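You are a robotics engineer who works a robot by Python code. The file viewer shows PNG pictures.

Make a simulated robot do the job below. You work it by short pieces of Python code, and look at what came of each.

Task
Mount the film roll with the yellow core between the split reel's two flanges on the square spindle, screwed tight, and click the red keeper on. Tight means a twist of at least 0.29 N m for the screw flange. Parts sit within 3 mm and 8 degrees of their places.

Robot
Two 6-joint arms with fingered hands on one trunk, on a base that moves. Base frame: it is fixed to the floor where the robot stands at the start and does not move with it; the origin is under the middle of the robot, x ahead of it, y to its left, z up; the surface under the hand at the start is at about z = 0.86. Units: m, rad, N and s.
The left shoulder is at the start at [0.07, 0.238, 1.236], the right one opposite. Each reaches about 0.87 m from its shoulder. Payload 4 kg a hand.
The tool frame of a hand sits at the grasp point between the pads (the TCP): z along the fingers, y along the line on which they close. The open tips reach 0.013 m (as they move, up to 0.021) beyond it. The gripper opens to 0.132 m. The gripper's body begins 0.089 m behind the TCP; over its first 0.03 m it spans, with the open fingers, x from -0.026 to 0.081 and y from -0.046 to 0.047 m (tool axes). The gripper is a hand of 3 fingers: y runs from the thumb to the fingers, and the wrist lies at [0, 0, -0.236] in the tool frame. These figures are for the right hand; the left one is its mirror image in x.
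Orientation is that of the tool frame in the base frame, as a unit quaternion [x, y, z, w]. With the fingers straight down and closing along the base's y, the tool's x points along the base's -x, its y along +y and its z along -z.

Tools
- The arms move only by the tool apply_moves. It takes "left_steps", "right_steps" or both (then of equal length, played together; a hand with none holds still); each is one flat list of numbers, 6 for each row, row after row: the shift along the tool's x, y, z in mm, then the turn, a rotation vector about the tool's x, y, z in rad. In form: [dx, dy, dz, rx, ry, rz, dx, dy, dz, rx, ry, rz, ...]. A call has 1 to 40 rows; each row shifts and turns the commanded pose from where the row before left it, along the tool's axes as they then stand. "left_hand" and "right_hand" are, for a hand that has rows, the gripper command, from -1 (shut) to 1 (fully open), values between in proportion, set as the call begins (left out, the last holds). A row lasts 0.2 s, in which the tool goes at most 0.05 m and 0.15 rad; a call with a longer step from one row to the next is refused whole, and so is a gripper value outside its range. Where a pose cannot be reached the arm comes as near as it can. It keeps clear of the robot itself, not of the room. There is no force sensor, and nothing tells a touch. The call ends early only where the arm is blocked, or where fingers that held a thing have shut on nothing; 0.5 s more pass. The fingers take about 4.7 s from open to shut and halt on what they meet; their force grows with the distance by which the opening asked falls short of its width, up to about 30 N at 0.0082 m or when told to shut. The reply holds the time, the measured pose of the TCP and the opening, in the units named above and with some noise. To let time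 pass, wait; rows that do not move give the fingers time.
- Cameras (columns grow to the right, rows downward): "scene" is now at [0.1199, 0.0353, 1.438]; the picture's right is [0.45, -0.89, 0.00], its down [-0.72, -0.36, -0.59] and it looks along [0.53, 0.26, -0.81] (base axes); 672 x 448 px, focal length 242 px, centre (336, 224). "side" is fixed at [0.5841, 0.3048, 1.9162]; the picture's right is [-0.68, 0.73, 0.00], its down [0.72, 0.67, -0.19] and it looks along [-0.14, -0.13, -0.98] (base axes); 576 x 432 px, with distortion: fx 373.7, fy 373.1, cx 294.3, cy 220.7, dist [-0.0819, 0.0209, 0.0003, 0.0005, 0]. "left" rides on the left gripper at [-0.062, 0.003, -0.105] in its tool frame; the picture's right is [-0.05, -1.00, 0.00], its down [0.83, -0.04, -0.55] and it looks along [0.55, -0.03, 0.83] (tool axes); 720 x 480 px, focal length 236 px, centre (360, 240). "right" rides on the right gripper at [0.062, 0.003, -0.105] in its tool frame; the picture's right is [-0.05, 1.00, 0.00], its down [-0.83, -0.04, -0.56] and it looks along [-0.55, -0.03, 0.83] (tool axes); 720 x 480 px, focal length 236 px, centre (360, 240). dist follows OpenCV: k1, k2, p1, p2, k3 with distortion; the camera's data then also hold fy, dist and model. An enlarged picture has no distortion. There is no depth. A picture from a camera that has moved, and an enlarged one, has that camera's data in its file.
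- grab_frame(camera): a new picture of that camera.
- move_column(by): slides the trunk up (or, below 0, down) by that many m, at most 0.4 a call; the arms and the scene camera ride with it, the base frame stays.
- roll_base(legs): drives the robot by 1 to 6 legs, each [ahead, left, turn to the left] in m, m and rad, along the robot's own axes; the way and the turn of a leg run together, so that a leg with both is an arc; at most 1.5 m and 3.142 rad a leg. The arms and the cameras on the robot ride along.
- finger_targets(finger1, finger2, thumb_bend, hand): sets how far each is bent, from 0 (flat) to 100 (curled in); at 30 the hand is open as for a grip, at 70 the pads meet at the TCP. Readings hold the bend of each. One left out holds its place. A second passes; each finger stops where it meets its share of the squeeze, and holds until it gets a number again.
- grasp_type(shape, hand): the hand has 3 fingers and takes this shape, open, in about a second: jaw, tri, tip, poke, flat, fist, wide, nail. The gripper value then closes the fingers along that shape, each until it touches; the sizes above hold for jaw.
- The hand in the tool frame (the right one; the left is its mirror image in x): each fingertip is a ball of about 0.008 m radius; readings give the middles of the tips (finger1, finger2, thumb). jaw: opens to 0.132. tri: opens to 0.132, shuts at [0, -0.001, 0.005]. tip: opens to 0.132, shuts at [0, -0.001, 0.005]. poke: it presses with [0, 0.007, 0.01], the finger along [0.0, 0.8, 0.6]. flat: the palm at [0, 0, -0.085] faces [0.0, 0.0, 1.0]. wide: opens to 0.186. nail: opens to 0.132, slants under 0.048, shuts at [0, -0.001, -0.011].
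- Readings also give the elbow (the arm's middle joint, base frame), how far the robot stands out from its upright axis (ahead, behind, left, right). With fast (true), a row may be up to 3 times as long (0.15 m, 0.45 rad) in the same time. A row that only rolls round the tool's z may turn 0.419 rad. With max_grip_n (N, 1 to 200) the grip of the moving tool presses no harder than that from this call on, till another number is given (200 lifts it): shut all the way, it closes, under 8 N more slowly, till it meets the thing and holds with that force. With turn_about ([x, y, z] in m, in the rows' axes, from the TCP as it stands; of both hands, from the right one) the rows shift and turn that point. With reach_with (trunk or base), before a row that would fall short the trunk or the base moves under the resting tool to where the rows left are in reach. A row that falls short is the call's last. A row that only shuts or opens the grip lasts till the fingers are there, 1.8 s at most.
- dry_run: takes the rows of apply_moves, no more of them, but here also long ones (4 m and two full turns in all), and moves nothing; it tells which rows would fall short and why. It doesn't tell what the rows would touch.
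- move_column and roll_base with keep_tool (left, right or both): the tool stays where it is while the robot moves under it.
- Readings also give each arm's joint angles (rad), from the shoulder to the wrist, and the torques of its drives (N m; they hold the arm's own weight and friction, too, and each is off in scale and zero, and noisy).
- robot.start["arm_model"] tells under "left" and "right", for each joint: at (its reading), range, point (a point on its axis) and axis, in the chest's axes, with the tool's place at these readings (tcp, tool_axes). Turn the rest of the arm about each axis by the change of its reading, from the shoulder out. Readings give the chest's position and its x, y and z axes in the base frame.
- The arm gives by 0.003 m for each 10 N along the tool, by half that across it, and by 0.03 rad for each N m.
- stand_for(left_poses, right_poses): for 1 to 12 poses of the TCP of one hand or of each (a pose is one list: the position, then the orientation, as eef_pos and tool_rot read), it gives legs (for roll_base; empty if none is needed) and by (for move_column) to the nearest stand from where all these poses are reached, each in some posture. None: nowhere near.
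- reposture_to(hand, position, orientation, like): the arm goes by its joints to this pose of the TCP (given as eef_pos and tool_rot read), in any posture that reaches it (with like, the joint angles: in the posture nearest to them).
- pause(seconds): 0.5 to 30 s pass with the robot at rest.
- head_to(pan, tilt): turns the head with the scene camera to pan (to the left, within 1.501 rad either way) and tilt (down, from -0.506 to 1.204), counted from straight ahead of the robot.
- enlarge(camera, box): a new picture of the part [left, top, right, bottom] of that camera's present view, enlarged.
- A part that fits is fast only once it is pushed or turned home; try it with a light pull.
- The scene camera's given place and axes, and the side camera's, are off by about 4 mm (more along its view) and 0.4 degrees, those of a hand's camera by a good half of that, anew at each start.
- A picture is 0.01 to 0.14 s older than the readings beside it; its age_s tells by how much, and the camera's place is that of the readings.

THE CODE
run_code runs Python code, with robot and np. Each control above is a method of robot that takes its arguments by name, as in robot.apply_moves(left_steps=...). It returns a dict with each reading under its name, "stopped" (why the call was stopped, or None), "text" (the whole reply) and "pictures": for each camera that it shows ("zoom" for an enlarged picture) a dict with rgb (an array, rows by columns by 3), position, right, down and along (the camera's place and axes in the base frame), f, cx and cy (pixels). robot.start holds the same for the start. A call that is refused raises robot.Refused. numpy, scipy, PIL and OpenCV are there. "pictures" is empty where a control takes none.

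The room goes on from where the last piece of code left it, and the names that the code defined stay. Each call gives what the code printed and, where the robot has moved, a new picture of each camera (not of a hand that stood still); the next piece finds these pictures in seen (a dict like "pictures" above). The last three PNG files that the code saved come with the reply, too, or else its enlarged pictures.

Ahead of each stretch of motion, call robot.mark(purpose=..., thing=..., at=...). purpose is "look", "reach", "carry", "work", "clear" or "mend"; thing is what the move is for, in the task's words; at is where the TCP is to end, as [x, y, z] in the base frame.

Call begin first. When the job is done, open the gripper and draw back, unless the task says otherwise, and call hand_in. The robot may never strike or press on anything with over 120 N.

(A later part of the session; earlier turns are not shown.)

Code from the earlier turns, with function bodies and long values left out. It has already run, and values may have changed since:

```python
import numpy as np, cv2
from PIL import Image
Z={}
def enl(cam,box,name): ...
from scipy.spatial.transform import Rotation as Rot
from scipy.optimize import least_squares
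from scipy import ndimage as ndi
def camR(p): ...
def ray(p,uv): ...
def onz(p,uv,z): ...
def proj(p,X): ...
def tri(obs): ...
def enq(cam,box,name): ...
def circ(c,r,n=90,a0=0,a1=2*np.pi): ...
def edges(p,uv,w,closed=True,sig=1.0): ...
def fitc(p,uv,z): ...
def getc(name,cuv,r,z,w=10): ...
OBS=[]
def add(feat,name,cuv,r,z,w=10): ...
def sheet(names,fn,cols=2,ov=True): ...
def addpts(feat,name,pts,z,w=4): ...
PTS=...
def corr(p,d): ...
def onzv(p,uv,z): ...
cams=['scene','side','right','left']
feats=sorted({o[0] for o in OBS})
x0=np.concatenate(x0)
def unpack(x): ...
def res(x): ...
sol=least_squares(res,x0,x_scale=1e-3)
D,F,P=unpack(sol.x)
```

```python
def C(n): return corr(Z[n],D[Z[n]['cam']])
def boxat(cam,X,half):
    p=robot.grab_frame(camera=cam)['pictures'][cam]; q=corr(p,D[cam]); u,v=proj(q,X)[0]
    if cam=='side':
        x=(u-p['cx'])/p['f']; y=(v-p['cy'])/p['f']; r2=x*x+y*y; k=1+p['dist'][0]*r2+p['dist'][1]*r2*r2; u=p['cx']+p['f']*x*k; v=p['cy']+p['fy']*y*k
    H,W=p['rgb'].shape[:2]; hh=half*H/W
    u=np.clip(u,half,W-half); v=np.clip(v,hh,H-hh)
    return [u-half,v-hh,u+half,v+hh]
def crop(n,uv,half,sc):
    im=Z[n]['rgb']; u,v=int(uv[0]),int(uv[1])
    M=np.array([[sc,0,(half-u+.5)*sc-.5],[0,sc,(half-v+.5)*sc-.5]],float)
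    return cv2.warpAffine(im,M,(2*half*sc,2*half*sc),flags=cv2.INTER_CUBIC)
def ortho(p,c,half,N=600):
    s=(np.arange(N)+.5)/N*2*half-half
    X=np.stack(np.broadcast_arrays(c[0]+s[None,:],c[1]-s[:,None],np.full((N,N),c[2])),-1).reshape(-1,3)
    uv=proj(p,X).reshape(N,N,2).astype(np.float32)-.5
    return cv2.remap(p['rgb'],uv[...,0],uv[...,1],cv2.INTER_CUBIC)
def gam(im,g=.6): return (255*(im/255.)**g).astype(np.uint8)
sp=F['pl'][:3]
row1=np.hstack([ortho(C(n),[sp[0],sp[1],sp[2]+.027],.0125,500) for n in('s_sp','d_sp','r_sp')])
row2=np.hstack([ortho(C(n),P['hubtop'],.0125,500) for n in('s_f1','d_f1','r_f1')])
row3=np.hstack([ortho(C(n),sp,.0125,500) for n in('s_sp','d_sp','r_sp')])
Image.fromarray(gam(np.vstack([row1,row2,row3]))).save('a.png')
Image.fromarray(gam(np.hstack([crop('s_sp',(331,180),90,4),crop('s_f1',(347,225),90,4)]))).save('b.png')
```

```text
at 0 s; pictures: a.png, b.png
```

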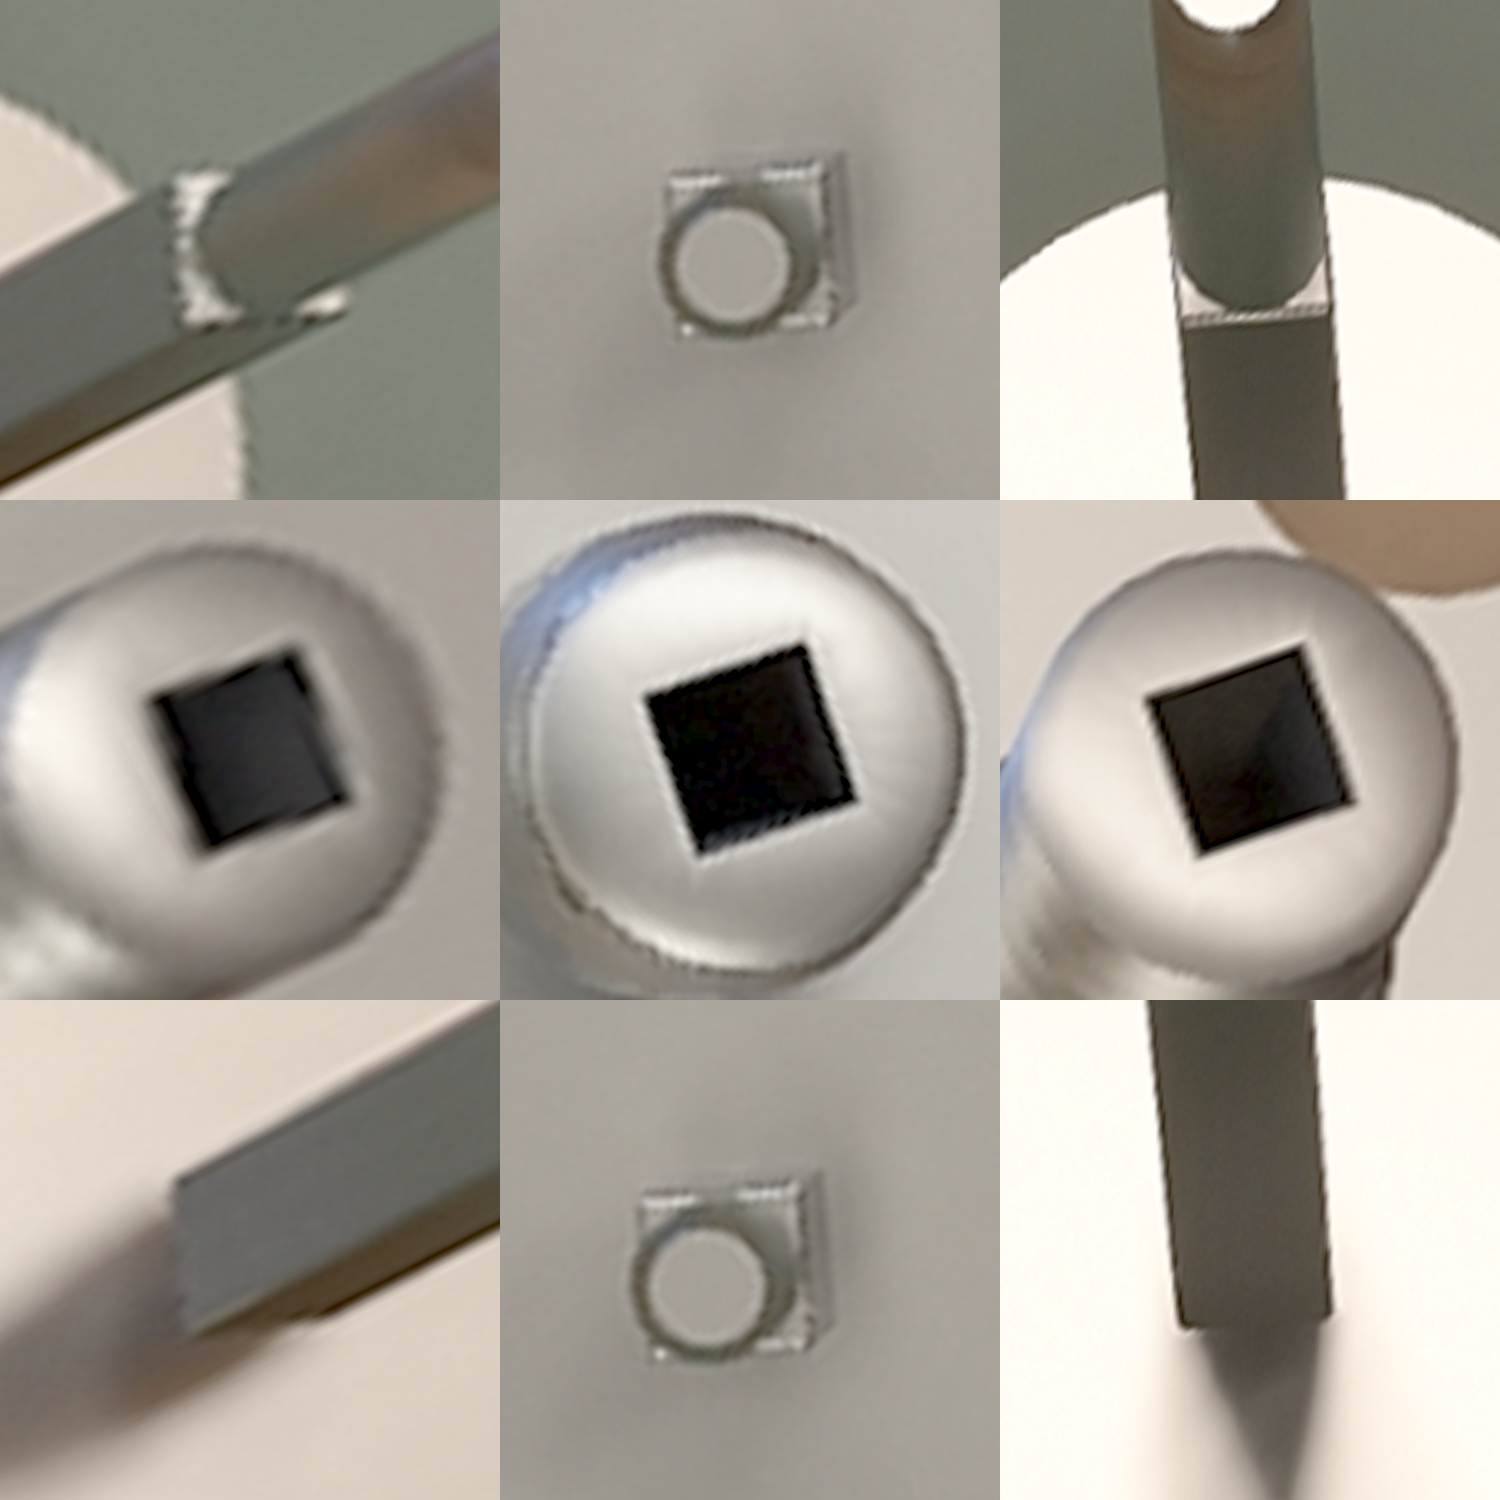

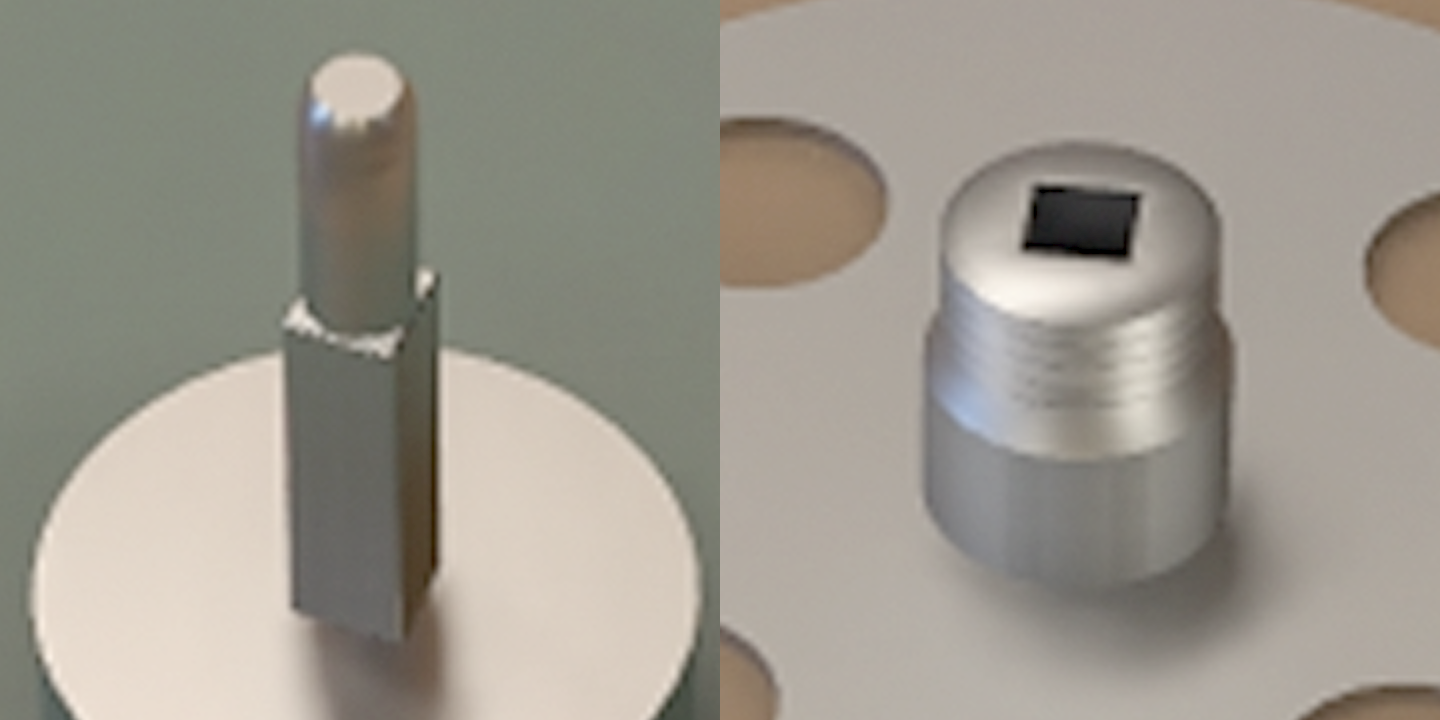

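```python
AM=robot.start['arm_model']; last=robot.start
def fk(h,q,st=None):
    st=st or last; m=AM[h]; R=np.eye(3); t=np.zeros(3); pts=[]
    for i in range(7):
        a=np.array(m['axis'][i]); p=np.array(m['point'][i]); pts.append(R@p+t)
        if np.linalg.norm(a)<.5: continue
        Ri=Rot.from_rotvec(a/np.linalg.norm(a)*(q[i]-m['at'][i])).as_matrix()
        t=R@(p-Ri@p)+t; R=R@Ri
    Cc=np.array(st['chest axes']).T; c=np.array(st['chest position'])
    return c+Cc@(R@np.array(m['tcp'])+t), Cc@R@np.array(m['tool_axes']).T, [c+Cc@p for p in pts]
R0=np.diag([-1.,1,-1])
def Rd(yaw): return Rot.from_rotvec([0,0,yaw]).as_matrix()@R0
def ik(h,pos,R,q0,st=None):
    idx=[0,1,3,4,5,6]; rg=np.array(AM[h]['range'])[idx]
    def f(x):
        q=np.zeros(7); q[idx]=x; p,M,_=fk(h,q,st); return np.r_[p-pos,.3*Rot.from_matrix(M@R.T).as_rotvec()]
    s=least_squares(f,np.clip(np.array(q0)[idx],rg[:,0]+1e-3,rg[:,1]-1e-3),bounds=(rg[:,0],rg[:,1])); q=np.zeros(7); q[idx]=s.x
    return q,np.linalg.norm(s.fun)
T={'f1':(.724,.326),'sp':(.5385,.262),'roll':(.436,-.003),'f2':(.742,.054),'keep':(.368,.426)}
for h in('left','right'):
    for k,v in T.items():
        for z in(.89,1.0):
            q,e=ik(h,np.r_[v,z],Rd(0),last[h+'_joint angles']); print(h,k,z,q.round(2),round(e,4),fk(h,q)[2][3].round(2))
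print('base corners',[onz(C('s_base'),u,.888) for u in[(210,57),(577,160),(58,289)]])
row1=np.hstack([ortho(C(n),[F['f2'][0],F['f2'][1],.880],.025,500) for n in('s_f2','d_f2','r_f2')])
row2=np.hstack([ortho(C(n),P['keeptop'],.025,500) for n in('s_keep','d_keep','l_keep')])
Image.fromarray(gam(np.vstack([row1,row2]))).save('a.png')
enq('scene',[425,0,593,112],'s_rh'); Image.fromarray(gam(Z['s_rh']['rgb'])).save('b.png')
enq('scene',[170,110,320,210],'s_lh'); Image.fromarray(gam(Z['s_lh']['rgb'])).save('c.png')
```

```text
left f1 0.89 [-1.01  2.57  0.    1.37  0.05  0.54 -2.13] 0.1832 [0.31 0.41 1.35]
left f1 1.0 [-0.82  2.57  0.    1.39 -0.12  0.69 -1.96] 0.1748 [0.29 0.41 1.4 ]
left sp 0.89 [-0.8   2.57  0.    1.91 -0.56  0.34 -1.49] 0.1103 [0.28 0.41 1.4 ]
left sp 1.0 [-0.54  2.57  0.    1.95 -0.56  0.57 -1.44] 0.1027 [0.23 0.41 1.45]
left roll 0.89 [-0.7   2.57  0.    2.45 -0.28 -0.1  -1.68] 0.2543 [0.26 0.41 1.42]
left roll 1.0 [-0.36  2.57  0.    2.51 -0.51  0.15 -1.32] 0.2457 [0.19 0.41 1.48]
left f2 0.89 [-0.82  2.57  0.    1.85 -2.47 -0.3   0.46] 0.3495 [0.29 0.41 1.4 ]
left f2 1.0 [-0.63  2.57  0.    1.88  0.33  0.37 -2.28] 0.3397 [0.25 0.41 1.44]
left keep 0.89 [-0.33  1.54  0.    2.09 -1.77  1.3  -1.03] 0.0 [0.09 0.56 1.22]
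left keep 1.0 [-0.    1.57  0.    2.12 -1.57  1.6  -1.02] 0.0139 [0.1  0.56 1.24]
right f1 0.89 [ 1.29 -0.4   0.    0.12  0.31 -1.16 -1.28] 0.2605 [ 0.36 -0.11  1.18]
right f1 1.0 [ 1.46 -0.4   0.    0.12  0.37 -1.32 -1.22] 0.2578 [ 0.37 -0.11  1.23]
right sp 0.89 [ 1.3  -0.4   0.    0.03  0.33 -1.36 -1.25] 0.2155 [ 0.36 -0.11  1.19]
right sp 1.0 [ 1.51 -0.4   0.    0.03  0.41 -1.56 -1.18] 0.2207 [ 0.37 -0.11  1.25]
right roll 0.89 [ 1.28 -0.4   0.    0.03 -0.   -1.65 -1.17] 0.1607 [ 0.36 -0.11  1.18]
right roll 1.0 [ 1.52 -0.4   0.    0.03  0.1  -1.89 -1.15] 0.1738 [ 0.37 -0.11  1.25]
right f2 0.89 [ 1.3  -0.4   0.    0.18 -0.1  -1.34 -1.18] 0.0821 [ 0.36 -0.11  1.19]
right f2 1.0 [ 1.47 -0.4   0.    0.18 -0.03 -1.51 -1.17] 0.075 [ 0.37 -0.11  1.24]
right keep 0.89 [ 1.12 -0.4   0.    0.03  0.58 -1.35 -1.37] 0.3945 [ 0.35 -0.11  1.14]
right keep 1.0 [ 1.4  -0.4   0.    0.03  0.64 -1.6  -1.2 ] 0.4089 [ 0.36 -0.11  1.22]
base corners [array([0.6127, 0.3675, 0.888 ]), array([0.6309, 0.172 , 0.888 ]), array([0.4489, 0.3532, 0.888 ])]
at 0 s; pictures: a.png, b.png, c.png
```

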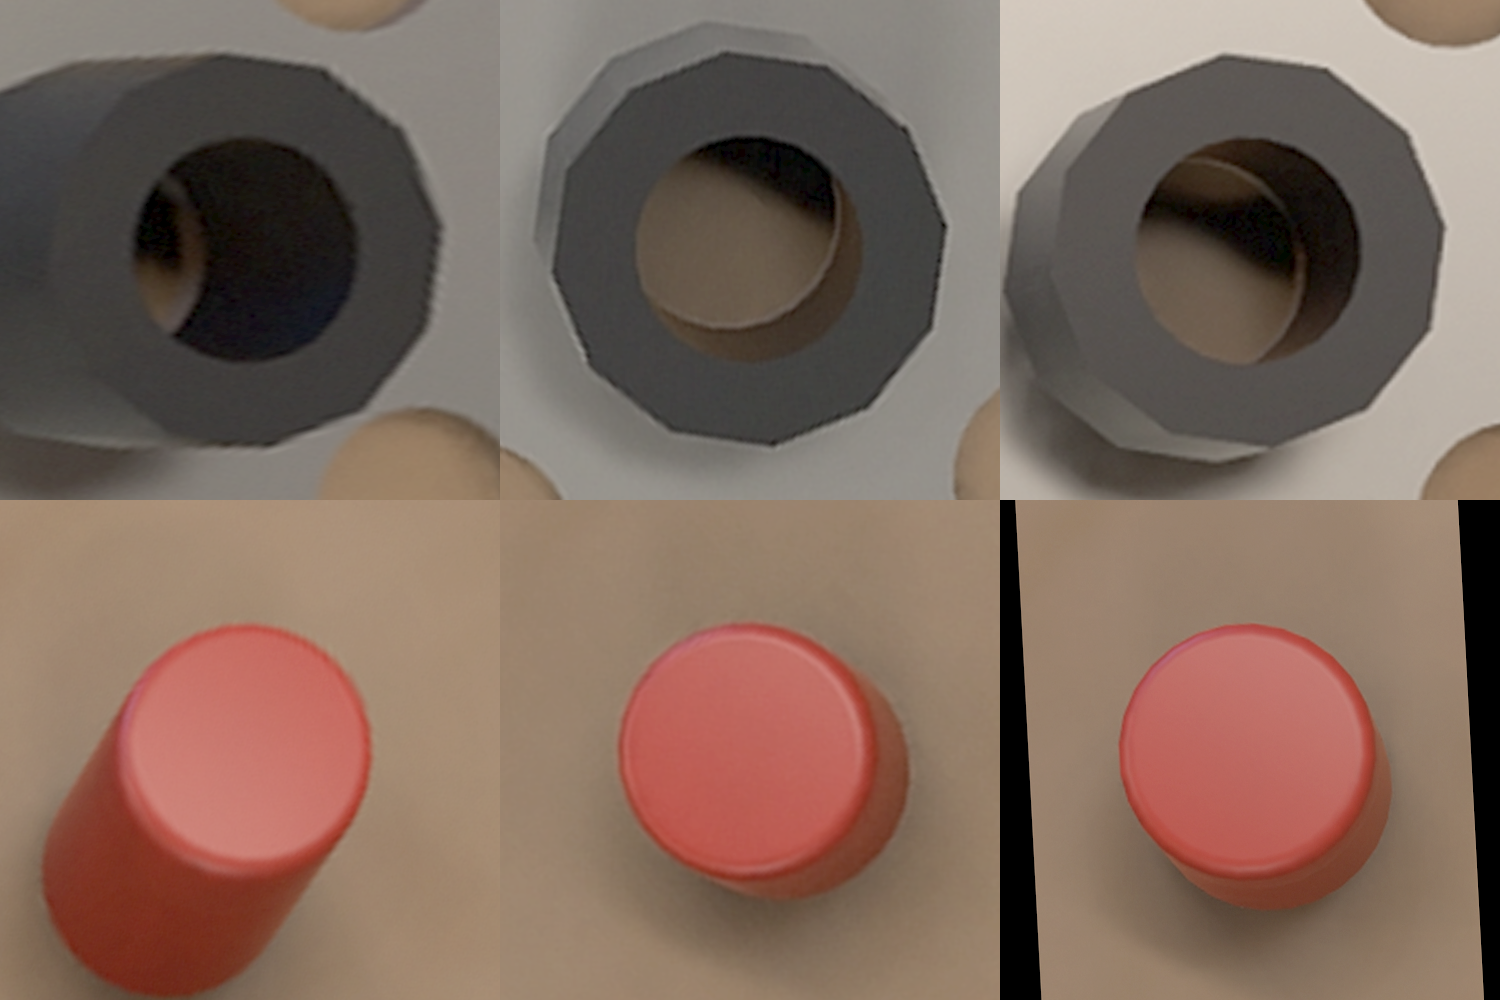

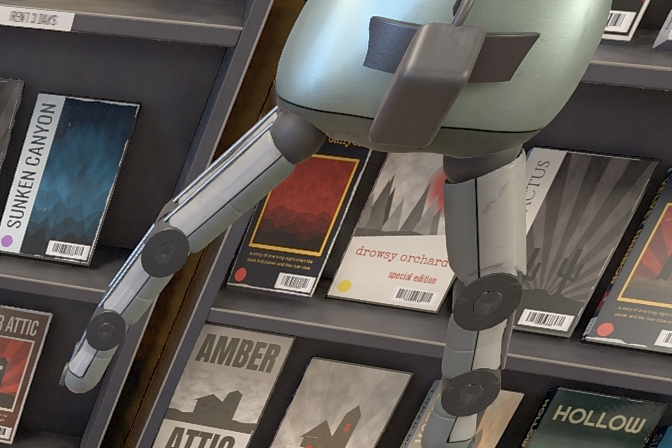

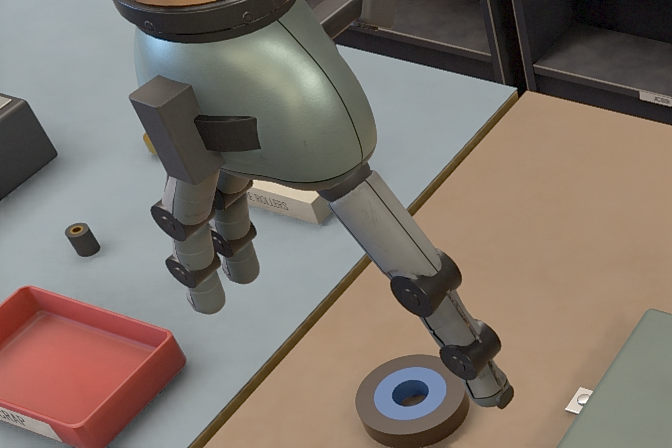

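```python
import itertools,time
def fake(bx,by,th,dz):
    return {'chest position':[bx+.002,by,1.236+dz],'chest axes':Rot.from_rotvec([0,0,th]).as_matrix().T.tolist()}
# fast table: wrist geometry
def table(h):
    st=fake(-.002,0,0,0); q4=np.linspace(.035,2.513,200); sh=fk(h,np.zeros(7),st)[2][1]
    W=[];A=[]
    for a in q4:
        q=np.array([0,0,0,a,0,0,0.]); p,M,pts=fk(h,q,st); w=p-M[:,2]*.236; W.append(w-sh); A.append(M[:,2])
    return sh,q4,np.array(W),np.array(A)
TB={h:table(h) for h in('left','right')}
print(TB['right'][0],TB['right'][2][::40],TB['right'][3][::40])
def quick(h,pos,b):
    sh,q4,W,A=TB[h]; c,s=np.cos(b[2]),np.sin(b[2]); dx,dy=pos[0]-b[0],pos[1]-b[1]
    w=np.array([c*dx+s*dy,-s*dx+c*dy,pos[2]+.236-b[3]])-sh; d=np.linalg.norm(w); dd=np.linalg.norm(W,axis=1); i0=dd.argmax()
    if d>dd.max() or d<dd.min(): return None
    a4=np.interp(-d,-dd[i0:],q4[i0:]); wx=np.interp(a4,q4,W[:,0]); wz=np.interp(a4,q4,W[:,2]); ax=np.interp(a4,q4,A[:,0]); az=np.interp(a4,q4,A[:,2])
    sg=1 if h=='left' else -1; sn=sg*w[1]/-wz
    if abs(sn)>1: return None
    q2=np.arcsin(sn); q1=np.arctan2(w[0],-w[2])-np.arctan2(wx,-wz*np.cos(q2))
    fz=az*np.cos(q2)*np.cos(q1)+ax*np.sin(q1)
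    return q1,q2,a4,np.arccos(-fz)
TP=[np.r_[v,z] for k,v in T.items() for z in((.885,1.0) if k!='sp' else (.92,1.04))]
def margin(h,b):
    m=9
    for p in TP:
        q=quick(h,p,b)
        if q is None: return -1
        m=min(m,(q[1]+.4)*1.5,1.3-q[1],q[2]-.45,2.51-q[2],2.0-q[3])
    return m
for h in('left','right'):
    out=[]
    for b in itertools.product(np.arange(-.05,.21,.05),np.arange(-.3,.6,.05),np.arange(-.9,.91,.15),(0.08,.14,.2)):
        m=margin(h,b)
        if m>.03: out.append((m,)+b)
    out=np.array(sorted(out,reverse=True)); print(h,len(out)); print(out[:12])
    cost=np.hypot(out[:,1],out[:,2])+.3*abs(out[:,3]); print(out[np.argsort(cost)[:6]])
poses=[list(p)+[0,1,0,0] for p in TP]
print(robot.stand_for(right_poses=poses)['text']); print(robot.stand_for(left_poses=poses)['text'])
```

```text
[ 0.0669 -0.2394  1.2363] [[ 0.0127  0.0009 -0.6372]
 [ 0.1662  0.0008 -0.6073]
 [ 0.2869  0.0007 -0.5078]
 [ 0.3453  0.0005 -0.3626]
 [ 0.3272  0.0003 -0.2073]] [[ 0.0377  0.0014 -0.9993]
 [ 0.5105  0.0012 -0.8599]
 [ 0.8593  0.0008 -0.5115]
 [ 0.9993  0.0001 -0.0388]
 [ 0.8964 -0.0005  0.4433]]
left 0
[]
Traceback (most recent call last):
  File "code11", line 38, in <module>
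    cost=np.hypot(out[:,1],out[:,2])+.3*abs(out[:,3]); print(out[np.argsort(cost)[:6]])
                  ~~~^^^^^
IndexError: too many indices for array: array is 1-dimensional, but 2 were indexed
at 0 s; pictures: none, as the robot has not moved
```

```python
print(quick('right',last['right_eef_pos'],(0.01,0,0,0)), last['right_joint angles'])
for dz in(0,.1,.2,.25):
  for x in(.3,.4,.5,.6,.65):
    print(dz,x,[None if (q:=quick('right',[x,-.24,z],(0,0,0,dz))) is None else np.round(q,2) for z in(.885,.95,1.02)])
poses=[[float(a) for a in p]+[0,1,0,0] for p in TP]
print(robot.stand_for(right_poses=poses)['text']); print(robot.stand_for(left_poses=poses)['text'])
```

```text
(np.float64(1.733221178387194), np.float64(-0.3759485416423341), np.float64(0.4388657918172856), np.float64(2.162421436244624)) [1.948, -0.36, 0.0, 0.047, 0.141, -1.967, -1.18]
0 0.3 [array([-0.12,  0.01,  2.49,  2.37]), None, None]
0 0.4 [array([0.17, 0.  , 2.16, 2.33]), array([0.32, 0.  , 2.22, 2.54]), array([0.52, 0.  , 2.23, 2.76])]
0 0.5 [array([0.43, 0.  , 1.78, 2.21]), array([0.55, 0.  , 1.83, 2.38]), array([0.7 , 0.  , 1.84, 2.54])]
0 0.6 [array([0.72, 0.  , 1.28, 2.01]), array([0.81, 0.  , 1.34, 2.15]), array([0.93, 0.  , 1.35, 2.29])]
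0 0.65 [array([0.91, 0.  , 0.94, 1.85]), array([0.98, 0.  , 1.02, 2.  ]), array([1.09, 0.  , 1.03, 2.12])]
0.1 0.3 [array([-0.31,  0.  ,  2.29,  1.98]), array([-0.2 ,  0.01,  2.43,  2.23]), None]
0.1 0.4 [array([0.01, 0.  , 1.99, 2.  ]), array([0.1 , 0.  , 2.11, 2.21]), array([0.24, 0.  , 2.2 , 2.45])]
0.1 0.5 [array([0.31, 0.  , 1.61, 1.92]), array([0.38, 0.  , 1.73, 2.11]), array([0.49, 0.  , 1.81, 2.3 ])]
0.1 0.6 [array([0.64, 0.  , 1.09, 1.74]), array([0.68, 0.  , 1.23, 1.92]), array([0.76, 0.  , 1.32, 2.09])]
0.1 0.65 [array([0.89, 0.  , 0.66, 1.55]), array([0.88, 0.  , 0.87, 1.76]), array([0.94, 0.  , 0.99, 1.93])]
0.2 0.3 [array([-0.36,  0.  ,  2.01,  1.65]), array([-0.34,  0.  ,  2.2 ,  1.86]), array([-0.26,  0.01,  2.37,  2.11])]
0.2 0.4 [array([-0.05,  0.  ,  1.73,  1.68]), array([-0.02,  0.  ,  1.91,  1.89]), array([0.05, 0.  , 2.06, 2.12])]
0.2 0.5 [array([0.27, 0.  , 1.34, 1.62]), array([0.28, 0.  , 1.53, 1.82]), array([0.34, 0.  , 1.68, 2.02])]
0.2 0.6 [array([0.69, 0.  , 0.69, 1.38]), array([0.64, 0.  , 0.99, 1.63]), array([0.66, 0.  , 1.18, 1.84])]
0.2 0.65 [None, array([0.95, 0.  , 0.43, 1.38]), array([0.88, 0.  , 0.79, 1.67])]
0.25 0.3 [array([-0.35,  0.  ,  1.84,  1.5 ]), array([-0.36,  0.  ,  2.06,  1.7 ]), array([-0.32,  0.  ,  2.25,  1.93])]
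0.25 0.4 [array([-0.04,  0.  ,  1.56,  1.53]), array([-0.04,  0.  ,  1.77,  1.73]), array([-0.01,  0.  ,  1.96,  1.95])]
0.25 0.5 [array([0.3 , 0.  , 1.15, 1.45]), array([0.27, 0.  , 1.39, 1.67]), array([0.3 , 0.  , 1.58, 1.88])]
0.25 0.6 [None, array([0.67, 0.  , 0.77, 1.45]), array([0.64, 0.  , 1.05, 1.69])]
0.25 0.65 [None, None, array([0.9 , 0.  , 0.58, 1.49])]
legs: None
by: None
legs: None
by: None
at 0 s; pictures: scene, side
```

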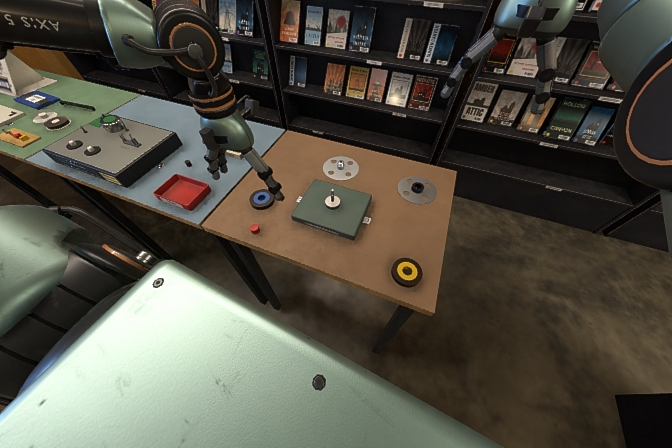

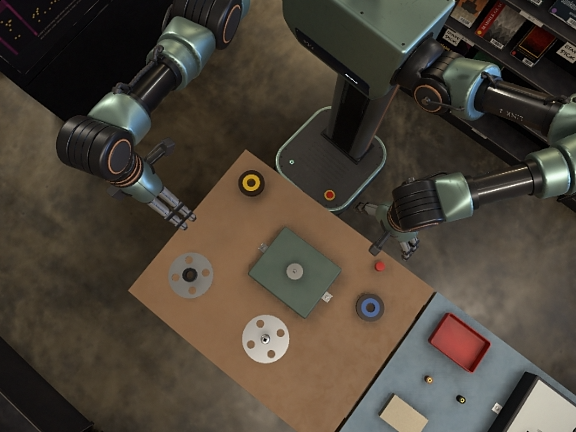

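```python
S0=corr(robot.start['pictures']['scene'],D['scene']); 
print('legs',[onz(S0,u,0) for u in[(378,351),(277,308),(265,301)]])
print('table',[onz(S0,u,.863) for u in[(204,227),(435,313),(457,170),(287,130)]])
def undist(uv):
    p=robot.start['pictures']['side']; K=np.array([[p['f'],0,p['cx']],[0,p['fy'],p['cy']],[0,0,1]])
    n=cv2.undistortPoints(np.array([[uv]],float),K,p['dist'])[0,0]; return (p['cx']+p['f']*n[0],p['cy']+p['f']*n[1])
D0=corr(robot.start['pictures']['side'],D['side'])
print('base',[onz(D0,undist(u),.2).round(3) for u in[(276,160),(282,145),(325,107),(385,150),(380,175),(338,211),(300,192)]])
enq('scene',[180,200,480,400],'s_legs'); Image.fromarray(gam(Z['s_legs']['rgb'],.45)).save('a.png')
def m1(h,p,b):
    q=quick(h,p,b)
    if q is None: return -1
    return min((q[1]+.4)*1.5,1.35-q[1],q[2]-.4,2.51-q[2],2.0-q[3])
ZS={k:((.875,.93) if k!='sp' else (.915,.995)) for k in T}
def mt(h,k,b): return min(m1(h,np.r_[T[k],z],b) for z in ZS[k])
RES={}
dzs=(0,.05,.1,.15,.2,.25)
for h in('left','right'):
    out=[]
    for b in itertools.product(np.arange(-.05,.21,.025),np.arange(-.3,.6,.05),np.arange(-.9,.91,.15)):
        if max(mt(h,'sp',b+(d,)) for d in dzs)<.02: continue
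        out.append((b,np.array([[mt(h,k,b+(d,)) for d in dzs] for k in T])))
    RES[h]=out
    for name,sel in(('all',[0,1,2,3,4]),('nokeep',[0,1,2,3])):
        a=sorted([(M[sel].max(1).min(),)+b for b,M in out],reverse=True); print(h,name,'free dz'); print(np.array(a[:6]))
        a=sorted([(M[sel].min(0).max(),)+b+(dzs[M[sel].min(0).argmax()],) for b,M in out],reverse=True); print(h,name,'fixed dz'); print(np.array(a[:6]))
```

```text
legs [array([ 0.4138, -0.0623,  0.    ]), array([0.3568, 0.5504, 0.    ]), array([0.3585, 0.6388, 0.    ])]
table [array([0.3102, 0.5718, 0.863 ]), array([ 0.3707, -0.0936,  0.863 ]), array([ 0.9032, -0.0452,  0.863 ]), array([0.8371, 0.6324, 0.863 ])]
base [array([ 0.175, -0.195,  0.2  ]), array([ 0.098, -0.227,  0.2  ]), array([-0.197, -0.208,  0.2  ]), array([-0.225,  0.16 ,  0.2  ]), array([-0.11 ,  0.224,  0.2  ]), array([0.162, 0.193, 0.2  ]), array([ 0.214, -0.001,  0.2  ])]
left all free dz
[[ 0.2687  0.025   0.25   -0.9   ]
 [ 0.2324  0.2    -0.25    0.15  ]
 [ 0.2316  0.025   0.3    -0.9   ]
 [ 0.2178  0.05    0.25   -0.9   ]
 [ 0.1992  0.      0.25   -0.9   ]
 [ 0.1718  0.2    -0.3     0.    ]]
left all fixed dz
[[ 0.0627  0.075   0.15   -0.75    0.25  ]
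 [ 0.0396  0.075   0.25   -0.9     0.2   ]
 [ 0.0099  0.1     0.25   -0.9     0.25  ]
 [-0.0518  0.125   0.2    -0.9     0.25  ]
 [-0.0584  0.1     0.15   -0.75    0.25  ]
 [-0.1022  0.125   0.25   -0.9     0.25  ]]
left nokeep free dz
[[ 0.2853  0.125  -0.15   -0.15  ]
 [ 0.2823  0.075  -0.1    -0.3   ]
 [ 0.2811  0.      0.15   -0.75  ]
 [ 0.2775  0.175  -0.2     0.    ]
 [ 0.2772  0.2    -0.2     0.    ]
 [ 0.2687  0.025   0.25   -0.9   ]]
left nokeep fixed dz
[[ 0.0627  0.075   0.15   -0.75    0.25  ]
 [ 0.0396  0.075   0.25   -0.9     0.2   ]
 [ 0.034   0.2    -0.2     0.      0.2   ]
 [ 0.0099  0.1     0.25   -0.9     0.25  ]
 [-0.0086  0.1    -0.     -0.45    0.25  ]
 [-0.0209  0.05    0.3    -0.9     0.1   ]]
right all free dz
[[ 0.1503 -0.025   0.1     0.9   ]
 [ 0.1301 -0.05    0.2     0.75  ]
 [ 0.0921 -0.05    0.3     0.6   ]
 [ 0.0671  0.      0.1     0.9   ]
 [ 0.0568  0.      0.15    0.9   ]
 [ 0.0505  0.      0.05    0.9   ]]
right all fixed dz
[[-0.1238  0.05    0.2     0.9     0.25  ]
 [-0.1879  0.075   0.2     0.9     0.25  ]
 [-0.1976  0.1     0.3     0.9     0.25  ]
 [-0.2068  0.075   0.15    0.9     0.25  ]
 [-0.2074  0.05    0.1     0.9     0.2   ]
 [-0.2829  0.1     0.25    0.9     0.25  ]]
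right nokeep free dz
[[ 0.214   0.2     0.25    0.75  ]
 [ 0.2136  0.1     0.2     0.9   ]
 [ 0.2104  0.2     0.3     0.6   ]
 [ 0.2057  0.075   0.05    0.75  ]
 [ 0.1966  0.05    0.2     0.45  ]
 [ 0.1949  0.075  -0.      0.9   ]]
right nokeep fixed dz
[[0.214  0.2    0.25   0.75   0.25  ]
 [0.2136 0.1    0.2    0.9    0.25  ]
 [0.2104 0.2    0.3    0.6    0.25  ]
 [0.1926 0.125  0.2    0.9    0.25  ]
 [0.192  0.2    0.15   0.9    0.25  ]
 [0.188  0.175  0.25   0.6    0.25  ]]
at 0 s; pictures: a.png
```

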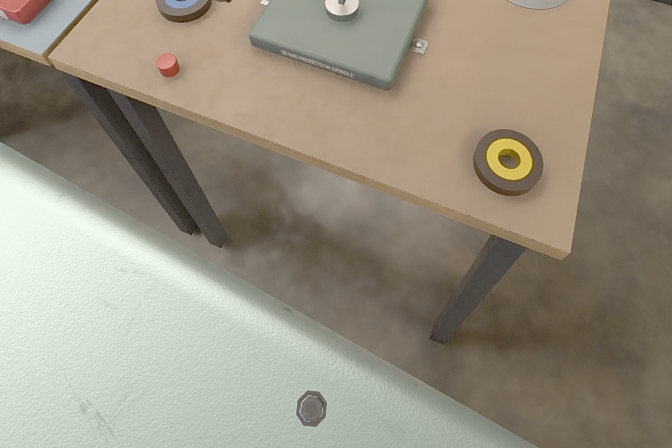

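```python
LEGS=np.array([[.414,-.062],[.357,.55],[.3585,.639]])
def legclear(b):
    c,s=np.cos(b[2]),np.sin(b[2]); d=LEGS-np.array(b[:2]); l=np.abs(np.c_[c*d[:,0]+s*d[:,1],-s*d[:,0]+c*d[:,1]])
    return (np.linalg.norm(np.maximum(l-.145,0),axis=1)-.09-.015).min()
ZS['f1']=(.885,.96); ZS['f2']=(.88,.96); ZS['roll']=(.88,.98)
for th in(0,.15,.3,.45,.6,.75):
    out=[]
    for bx,by,dz in itertools.product(np.arange(.05,.221,.02),np.arange(.1,.46,.02),(.17,.2,.23,.25)):
        b=(bx,by,th,dz)
        if legclear(b)<.06: continue
        out.append((min(mt('right',k,b) for k in('f1','sp','roll','f2')),)+b+(legclear(b),))
    print(np.array(sorted(out,reverse=True)[:3]))
print('keeper stands')
for th in(.3,.45,.6,.75,.9,1.05,1.2):
    out=[]
    for bx,by in itertools.product(np.arange(-.1,.221,.02),np.arange(.1,.56,.02)):
        b=(bx,by,th,.24)
        if legclear(b)<.06: continue
        m=min(mt('right',k,b) for k in('keep','sp'))
        if m>.1: out.append((np.hypot(bx-.14,by-.24),m)+b+(legclear(b),))
    print(np.array(sorted(out)[:2]))
```

```text
[[-1.      0.21    0.24    0.      0.2     0.06  ]
 [-1.      0.19    0.24    0.      0.25    0.0615]
 [-1.      0.19    0.24    0.      0.17    0.0615]]
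[[-0.8691  0.15    0.24    0.15    0.17    0.0632]
 [-1.      0.19    0.22    0.15    0.25    0.0658]
 [-1.      0.19    0.22    0.15    0.23    0.0658]]
[[-0.1405  0.11    0.26    0.3     0.2     0.0813]
 [-0.1725  0.13    0.26    0.3     0.23    0.0654]
 [-0.2495  0.13    0.26    0.3     0.2     0.0654]]
[[ 0.0681  0.13    0.24    0.45    0.25    0.0924]
 [-0.0192  0.13    0.22    0.45    0.25    0.1049]
 [-0.0321  0.15    0.24    0.45    0.25    0.0767]]
[[0.1475 0.13   0.2    0.6    0.25   0.1266]
 [0.1472 0.11   0.2    0.6    0.25   0.1379]
 [0.1303 0.15   0.22   0.6    0.25   0.1074]]
[[0.1351 0.11   0.14   0.75   0.25   0.105 ]
 [0.1284 0.11   0.16   0.75   0.25   0.1197]
 [0.1262 0.13   0.18   0.75   0.25   0.1207]]
keeper stands
[[ 0.2778  0.1065  0.      0.48    0.3     0.24    0.1117]
 [ 0.2828  0.1177 -0.06    0.44    0.3     0.24    0.1809]]
[[ 0.2408  0.1432 -0.04    0.4     0.45    0.24    0.1727]
 [ 0.2408  0.151  -0.02    0.42    0.45    0.24    0.146 ]]
[[ 0.197   0.118  -0.04    0.32    0.6     0.24    0.2075]
 [ 0.198   0.1545  0.      0.38    0.6     0.24    0.1406]]
[[0.1523 0.1296 0.     0.3    0.75   0.24   0.1816]
 [0.1562 0.1578 0.02   0.34   0.75   0.24   0.1397]]
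[[0.1077 0.1131 0.04   0.28   0.9    0.24   0.1585]
 [0.1166 0.1358 0.04   0.3    0.9    0.24   0.1429]]
[[0.0825 0.1264 0.06   0.22   1.05   0.24   0.184 ]
 [0.102  0.1921 0.04   0.22   1.05   0.24   0.194 ]]
[[0.1    0.173  0.08   0.16   1.2    0.24   0.1417]
 [0.1166 0.1873 0.08   0.14   1.2    0.24   0.1345]]
at 0 s; pictures: none, as the robot has not moved
```

```python
bA=(.12,.2,.6,.25); stA=fake(*bA)
def ik2(pos,yaw,b,st=None,q7=None):
    st=st or fake(*b); g=quick('right',pos,b); best=None
    for s7 in((-2,0,2) if q7 is None else (q7,)):
        q,e=ik('right',pos,Rd(yaw),[g[0],g[1],0,g[2],0,-g[3],s7],st)
        if best is None or e<best[1]-1e-6: best=(q,e)
    return best
for k in('f1','sp','roll','f2'):
    for z in ZS[k]+(1.02,):
        q,e=ik2(np.r_[T[k],z],0,bA); print(k,z,q.round(2),round(e,4),fk('right',q,stA)[2][3].round(2))
import inspect
print([m for m in dir(robot) if not m.startswith('_')])
r=robot.grab_frame(camera='right'); print(r['text']); print(r.keys())
for i in range(4):
    p=robot.grab_frame(camera='right')['pictures']['right']; print(p['position'],p['along'])
```

```text
f1 0.885 [ 0.6  -0.01  0.    0.68 -0.01 -1.28 -0.97] 0.0 [0.48 0.16 1.24]
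f1 0.96 [ 0.52 -0.01  0.    1.06 -0.01 -1.58 -0.97] 0.0 [0.46 0.15 1.22]
f1 1.02 [ 0.52 -0.01  0.    1.25 -0.01 -1.77 -0.97] 0.0 [0.46 0.15 1.22]
sp 0.915 [-0.11 -0.18  0.    1.72 -0.18 -1.61 -1.  ] 0.0 [0.28 0.09 1.17]
sp 0.995 [-0.1  -0.24  0.    1.95 -0.25 -1.85 -1.06] 0.0 [0.27 0.1  1.17]
sp 1.02 [-0.08 -0.26  0.    2.01 -0.28 -1.92 -1.09] 0.0 [0.27 0.11 1.18]
roll 0.88 [-0.85  0.52  0.    2.01  0.37 -1.12 -0.74] 0.0 [ 0.25 -0.2   1.28]
roll 0.98 [-1.09  1.09  0.    2.35  0.48 -1.07 -0.18] 0.0 [ 0.37 -0.26  1.39]
Traceback (most recent call last):
  File "code15", line 11, in <module>
    q,e=ik2(np.r_[T[k],z],0,bA); print(k,z,q.round(2),round(e,4),fk('right',q,stA)[2][3].round(2))
        ~~~^^^^^^^^^^^^^^^^^^^^
  File "code15", line 6, in ik2
    q,e=ik('right',pos,Rd(yaw),[g[0],g[1],0,g[2],0,-g[3],s7],st)
                                ~^^^
TypeError: 'NoneType' object is not subscriptable
at 0 s; pictures: none, as the robot has not moved
```

```python
WP=[np.r_[T['f1'],.89],np.r_[T['f1'],.98],np.r_[T['sp'],1.0],np.r_[T['sp'],.915],np.r_[T['roll'],.96],np.r_[T['roll'],.88],np.r_[.49,.13,.99],np.r_[T['f2'],.88],np.r_[T['f2'],.97]]
for b in[(.12,.2,.6,.25),(.11,.24,.55,.25),(.12,.26,.5,.25),(.11,.27,.55,.25),(.12,.27,.5,.245),(.10,.26,.6,.24),(.12,.28,.45,.24)]:
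    print(b,round(legclear(b),3)); print(np.array([quick('right',p,b) or (9,9,9,9) for p in WP]).T.round(2)[1:])
```

```text
(0.12, 0.2, 0.6, 0.25) 0.132
[[-0.   -0.   -0.24 -0.18  0.9   0.52  0.19  0.5   0.65]
 [ 0.7   1.12  1.96  1.71  2.28  2.    2.25  1.13  1.46]
 [ 1.3   1.64  1.86  1.61  1.13  1.12  1.77  1.34  1.56]]
(0.11, 0.24, 0.55, 0.25) 0.123
[[ 0.01  0.02 -0.15 -0.11  1.2   0.65  0.37  0.51  0.65]
 [ 0.71  1.13  1.98  1.73  2.24  1.96  2.24  1.03  1.37]
 [ 1.31  1.65  1.88  1.62  0.92  1.05  1.72  1.32  1.55]]
(0.12, 0.26, 0.5, 0.25) 0.097
[[-0.01 -0.02 -0.19 -0.14  1.25  0.67  0.37  0.49  0.62]
 [ 0.77  1.17  2.    1.76  2.23  1.95  2.25  1.04  1.38]
 [ 1.33  1.66  1.87  1.61  0.88  1.04  1.72  1.33  1.56]]
(0.11, 0.27, 0.55, 0.25) 0.107
[[ 0.06  0.07 -0.04 -0.03  9.    0.77  0.58  0.57  0.73]
 [ 0.84  1.21  2.03  1.78  9.    1.93  2.25  1.02  1.36]
 [ 1.35  1.67  1.89  1.62  9.    0.94  1.6   1.29  1.5 ]]
(0.12, 0.27, 0.5, 0.245) 0.092
[[ 0.    0.   -0.15 -0.11  9.    0.73  0.45  0.52  0.66]
 [ 0.84  1.21  2.03  1.79  9.    1.96  2.26  1.06  1.39]
 [ 1.37  1.69  1.89  1.63  9.    1.    1.69  1.33  1.56]]
(0.1, 0.26, 0.6, 0.24) 0.126
[[0.11 0.13 0.03 0.02 9.   0.84 0.69 0.63 0.8 ]
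 [0.88 1.23 2.05 1.81 9.   1.97 2.28 1.06 1.38]
 [1.39 1.7  1.92 1.65 9.   0.9  1.56 1.3  1.48]]
(0.12, 0.28, 0.45, 0.24) 0.081
[[-0.03 -0.04 -0.2  -0.15  9.    0.74  0.41  0.48  0.6 ]
 [ 0.81  1.19  2.02  1.79  9.    1.97  2.26  1.03  1.36]
 [ 1.37  1.69  1.9   1.64  9.    1.04  1.74  1.35  1.6 ]]
at 0 s; pictures: none, as the robot has not moved
```

```python
bA=(.115,.2,.58,.245)
print(np.array([quick('right',p,bA) or (9,9,9,9) for p in WP]).T.round(2)[1:])
th=bA[2]; V=np.array([[np.sin(th),-(1-np.cos(th))],[1-np.cos(th),np.sin(th)]])/th; leg=np.linalg.solve(V,bA[:2])
def show(r,h='right'):
    global last
    last=r
    R=Rot.from_quat(r[h+'_tool_rot']).as_matrix()
    print('t',r['clock'],'stop',r['stopped'],'pos',r[h+'_eef_pos'],'z',R[:,2].round(4),'yaw',round(np.arctan2(-R[0,1],R[1,1]),4),'open',r[h+'_opening'])
    print('  q',r[h+'_joint angles'],'tq',r[h+'_joint torques'],'tips',r[h+'_fingertips'],'chest',r['chest position'],r['robot x, y, heading'])
robot.mark(purpose='reach',thing='flange with the square hole',at=[.64,.53,1.475])
show(robot.move_column(by=.245))
show(robot.roll_base(legs=[[float(leg[0]),float(leg[1]),th]]))
robot.mark(purpose='look',thing='square spindle',at=last['right_eef_pos'])
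r=robot.head_to(pan=-.5,tilt=1.05); show(r); print(r['text'])
```

```text
[[-0.02 -0.02 -0.26 -0.19  0.91  0.53  0.17  0.48  0.61]
 [ 0.64  1.08  1.94  1.7   2.29  2.01  2.24  1.11  1.43]
 [ 1.29  1.64  1.87  1.62  1.16  1.15  1.8   1.36  1.59]]
t 3.4 stop None pos [0.6238, -0.0101, 1.4759] z [-0.004 -0.002 -1.   ] yaw 0.0 open 0.1319
  q [1.925, -0.36, 0.0, 0.087, 0.134, -1.99, -1.176] tq [12.49, 3.46, 0.52, 6.47, -0.19, -0.19, 0.2] tips [[0.0119, 0.0745, 0.005], [-0.0124, 0.0738, 0.0054], [-0.0001, -0.0742, 0.0038]] chest [0.003, 0.0017, 1.4813] [-0.0004, -0.0012, -0.001]
t 6.0 stop None pos [0.6393, 0.5402, 1.4761] z [-0.0008 -0.0044 -1.    ] yaw 0.5822 open 0.1319
  q [1.927, -0.361, 0.0, 0.089, 0.134, -1.99, -1.176] tq [12.43, 3.98, 0.13, 7.31, -0.05, -0.02, 0.15] tips [[0.0119, 0.0745, 0.005], [-0.0124, 0.0738, 0.0054], [-0.0001, -0.0742, 0.0038]] chest [0.1157, 0.2097, 1.4812] [0.1155, 0.2045, 0.582]
t 7.7 stop None pos [0.6382, 0.5373, 1.4768] z [ 0.0006 -0.0019 -1.    ] yaw 0.5821 open 0.1319
  q [1.925, -0.361, 0.0, 0.091, 0.134, -1.991, -1.176] tq [12.64, 3.58, 0.71, 6.72, -0.14, -0.05, 0.21] tips [[0.0119, 0.0745, 0.005], [-0.0124, 0.0738, 0.0054], [-0.0001, -0.0742, 0.0038]] chest [0.115, 0.2064, 1.4805] [0.1155, 0.2044, 0.582]
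clock: 7.7
left_eef_pos: [0.2103, 0.691, 1.3468]
left_tool_rot: [-0.288, 0.958, -0.001, 0.0]
left_opening: 0.1318
left_shape: jaw
left_bend: [30.0, 30.0, 30.0]
left_fingertips: [[-0.0117, 0.0746, 0.0046], [0.012, 0.0743, 0.0047], [0.0007, -0.0751, 0.0039]]
left_joint angles: [0.108, 2.138, 0.0, 2.293, -1.058, 1.293, -0.953]
left_joint torques: [5.38, 14.02, -0.44, -4.72, 0.05, -0.08, -0.01]
left_elbow: [-0.1003, 0.6732, 1.6558]
right_eef_pos: [0.6382, 0.5373, 1.4768]
right_tool_rot: [-0.287, 0.958, -0.001, 0.0]
right_opening: 0.1319
right_shape: jaw
right_bend: [30.0, 30.0, 30.0]
right_fingertips: [[0.0119, 0.0745, 0.005], [-0.0124, 0.0738, 0.0054], [-0.0001, -0.0742, 0.0038]]
right_joint angles: [1.925, -0.361, 0.0, 0.091, 0.134, -1.991, -1.176]
right_joint torques: [12.64, 3.58, 0.71, 6.72, -0.14, -0.05, 0.21]
right_elbow: [0.467, 0.2894, 1.6133]
trunk travel left (down, up): [-0.927, 0.013]
robot x, y, heading: [0.1155, 0.2044, 0.582]
stands out: [0.673, 0.258, 0.591, 0.306]
chest position: [0.115, 0.2064, 1.4805]
chest axes: [[0.8339, 0.5519, -0.0025], [-0.5519, 0.8339, -0.0013], [0.0014, 0.0025, 1.0]]
head pan, tilt: [-0.497, 1.051]
at 8 s; pictures: scene, right, left, side
```

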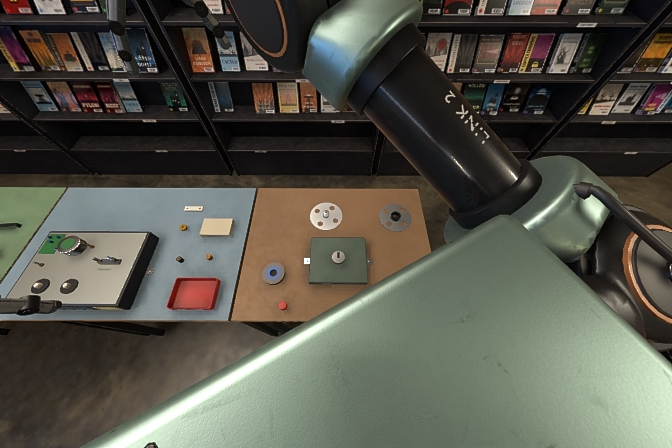

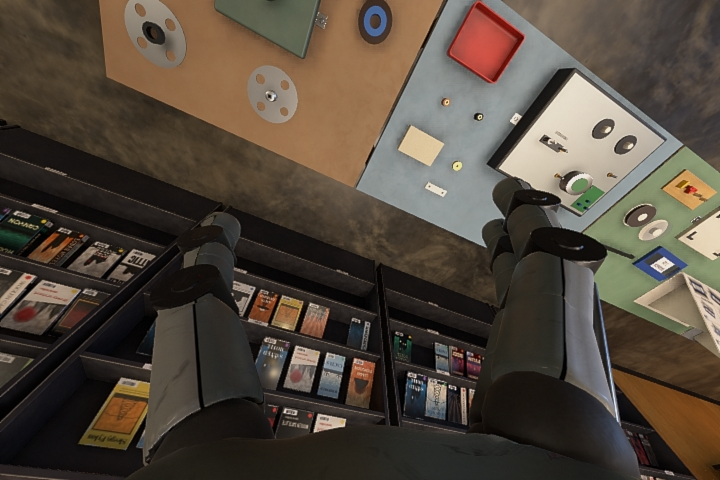

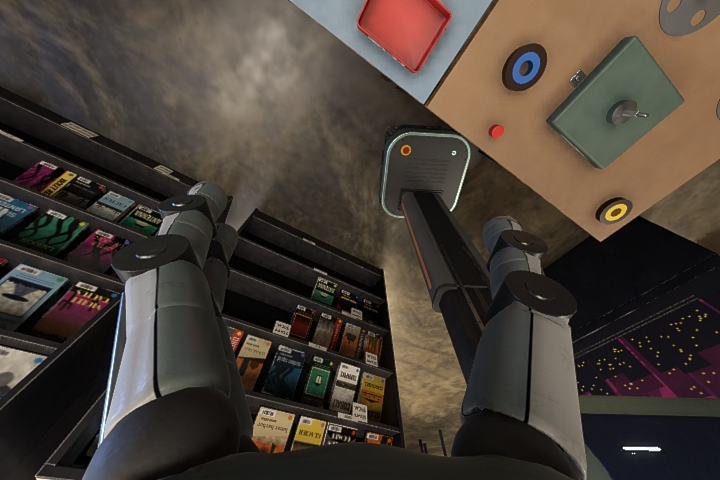

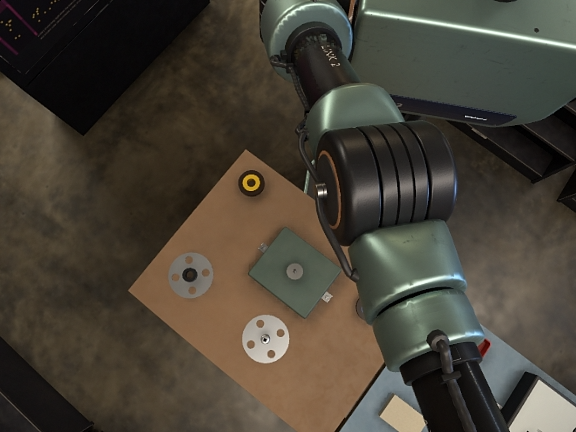

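```python
from scipy.spatial.transform import Slerp
from scipy.interpolate import BSpline
def cur(): return np.array(last['right_eef_pos'],float),Rot.from_quat(last['right_tool_rot']).as_matrix()
def yawof(R): return np.arctan2(-R[0,1],R[1,1])
def rows_of(poses,start=None):
    p,R=start or cur(); rows=[]
    for q,M in poses:
        rows+=list(R.T@(q-p)*1000)+list(Rot.from_matrix(R.T@M).as_rotvec()); p,R=q,M
    return [float(a) for a in rows]
def prof(n,ramp=3):
    w=np.array([min(1,(i+.7)/ramp,(n-i-.3)/ramp) for i in range(n)]); return np.cumsum(w)/w.sum()
def curve(ctrl,dyaw_to,n,start=None,ramp=3,Rend=None,turns=0):
    p,R=start or cur(); Cp=np.array([p]+[np.array(c,float) for c in ctrl]); k=min(2,len(Cp)-1)
    kn=np.r_[[0]*k,np.linspace(0,1,len(Cp)-k+1),[1]*k]; X=BSpline(kn,Cp,k)(np.linspace(0,1,500))
    L=np.r_[0,np.cumsum(np.linalg.norm(np.diff(X,axis=0),axis=1))]+np.linspace(0,1e-9,500); s=prof(n,ramp)
    y0=yawof(R); Re=Rd(dyaw_to) if Rend is None else Rend; y1=yawof(Re); dy=(y1-y0+np.pi)%(2*np.pi)-np.pi+2*np.pi*turns
    t0=Rot.from_matrix(Rd(y0).T@R).as_rotvec(); t1=Rot.from_matrix(Rd(y1).T@Re).as_rotvec()
    return [(np.array([np.interp(a*L[-1],L,X[:,j]) for j in range(3)]),Rd(y0+a*dy)@Rot.from_rotvec(t0+(t1-t0)*a).as_matrix()) for a in s]
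def g(open_m): return float(2*open_m/.132-1)
def qpath(poses):
    q=np.array(last['right_joint angles']); out=[]
    for p,R in poses:
        q,e=ik('right',p,R,q); out.append(np.r_[q,e])
    return np.array(out)
yaw1=np.radians(18.7)
hov=np.r_[F['f1'][:2],.945]
qe,e=ik('right',hov,Rd(yaw1),[.55,0,0,1.0,0,-1.6,-1.3]); print(qe,e)
q0=np.array(last['right_joint angles']); p0,Rc=cur(); pf,Rf,_=fk('right',q0); print(pf-p0)
poses=[]
for a in prof(19):
    q=q0+(qe-q0)*a; ex=.35*np.sin(np.pi*a)*(1-a); q[3]+=ex; q[0]-=ex
    p,M,_=fk('right',q); poses.append((p+(p0-pf)*(1-a),Rd(.5821+(yaw1-.5821)*a)))
rows=rows_of(poses); print(np.array(rows).reshape(-1,6).round(2)); print(np.array([p for p,_ in poses]))
print(robot.dry_run(right_steps=rows)['text'])
```

```text
[ 0.5508 -0.0063  0.      0.981  -0.0054 -1.5321 -1.309 ] 3.1738653957569867e-09
[-0.0012 -0.0027  0.0016]
[[ -5.55  -0.24  10.53  -0.    -0.     0.  ]
 [-12.1   -1.32  25.82   0.     0.     0.01]
 [-15.37  -3.99  41.11   0.     0.     0.01]
 [-12.03  -6.97  44.75   0.     0.     0.02]
 [ -7.55  -9.33  42.71   0.     0.     0.02]
 [ -4.05 -11.31  39.94   0.     0.     0.02]
 [ -1.49 -12.9   36.83   0.     0.     0.02]
 [  0.27 -14.15  33.73   0.     0.     0.02]
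 [  1.46 -15.12  30.91   0.     0.     0.02]
 [  2.31 -15.9   28.56   0.     0.     0.02]
 [  3.07 -16.58  26.8    0.     0.     0.02]
 [  3.94 -17.22  25.65   0.     0.     0.02]
 [  5.09 -17.9   25.07   0.     0.     0.02]
 [  6.64 -18.65  24.98   0.     0.     0.02]
 [  8.66 -19.51  25.21   0.     0.     0.02]
 [ 11.17 -20.49  25.54   0.     0.     0.02]
 [ 12.56 -19.38  23.16   0.     0.     0.01]
 [  9.24 -12.7   14.54   0.     0.     0.01]
 [  4.11  -5.35   5.95   0.     0.     0.  ]]
[[0.643  0.5401 1.4663]
 [0.6538 0.5456 1.4405]
 [0.6689 0.5506 1.3993]
 [0.6828 0.551  1.3546]
 [0.6941 0.5469 1.3119]
 [0.7033 0.5391 1.2719]
 [0.7108 0.5286 1.2351]
 [0.7173 0.516  1.2014]
 [0.723  0.5019 1.1705]
 [0.728  0.4866 1.1419]
 [0.7324 0.4703 1.1151]
 [0.736  0.453  1.0895]
 [0.7385 0.4346 1.0644]
 [0.7397 0.4148 1.0394]
 [0.739  0.3935 1.0142]
 [0.7359 0.3704 0.9886]
 [0.7308 0.3479 0.9655]
 [0.7263 0.3328 0.9509]
 [0.7242 0.3264 0.945 ]]
right hand would fall short: row 3 (row 3: the arm is stretched; short by 0.023 m and 0.0 rad; another posture of the arm reaches the last pose; with reach_with the robot looks for a place from which the rows are in reach)
right fingertips at the last pose, as now bent (base frame): [[0.688, 0.39, 0.94], [0.711, 0.398, 0.94], [0.748, 0.253, 0.941]]
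at 8 s; pictures: scene, side
```

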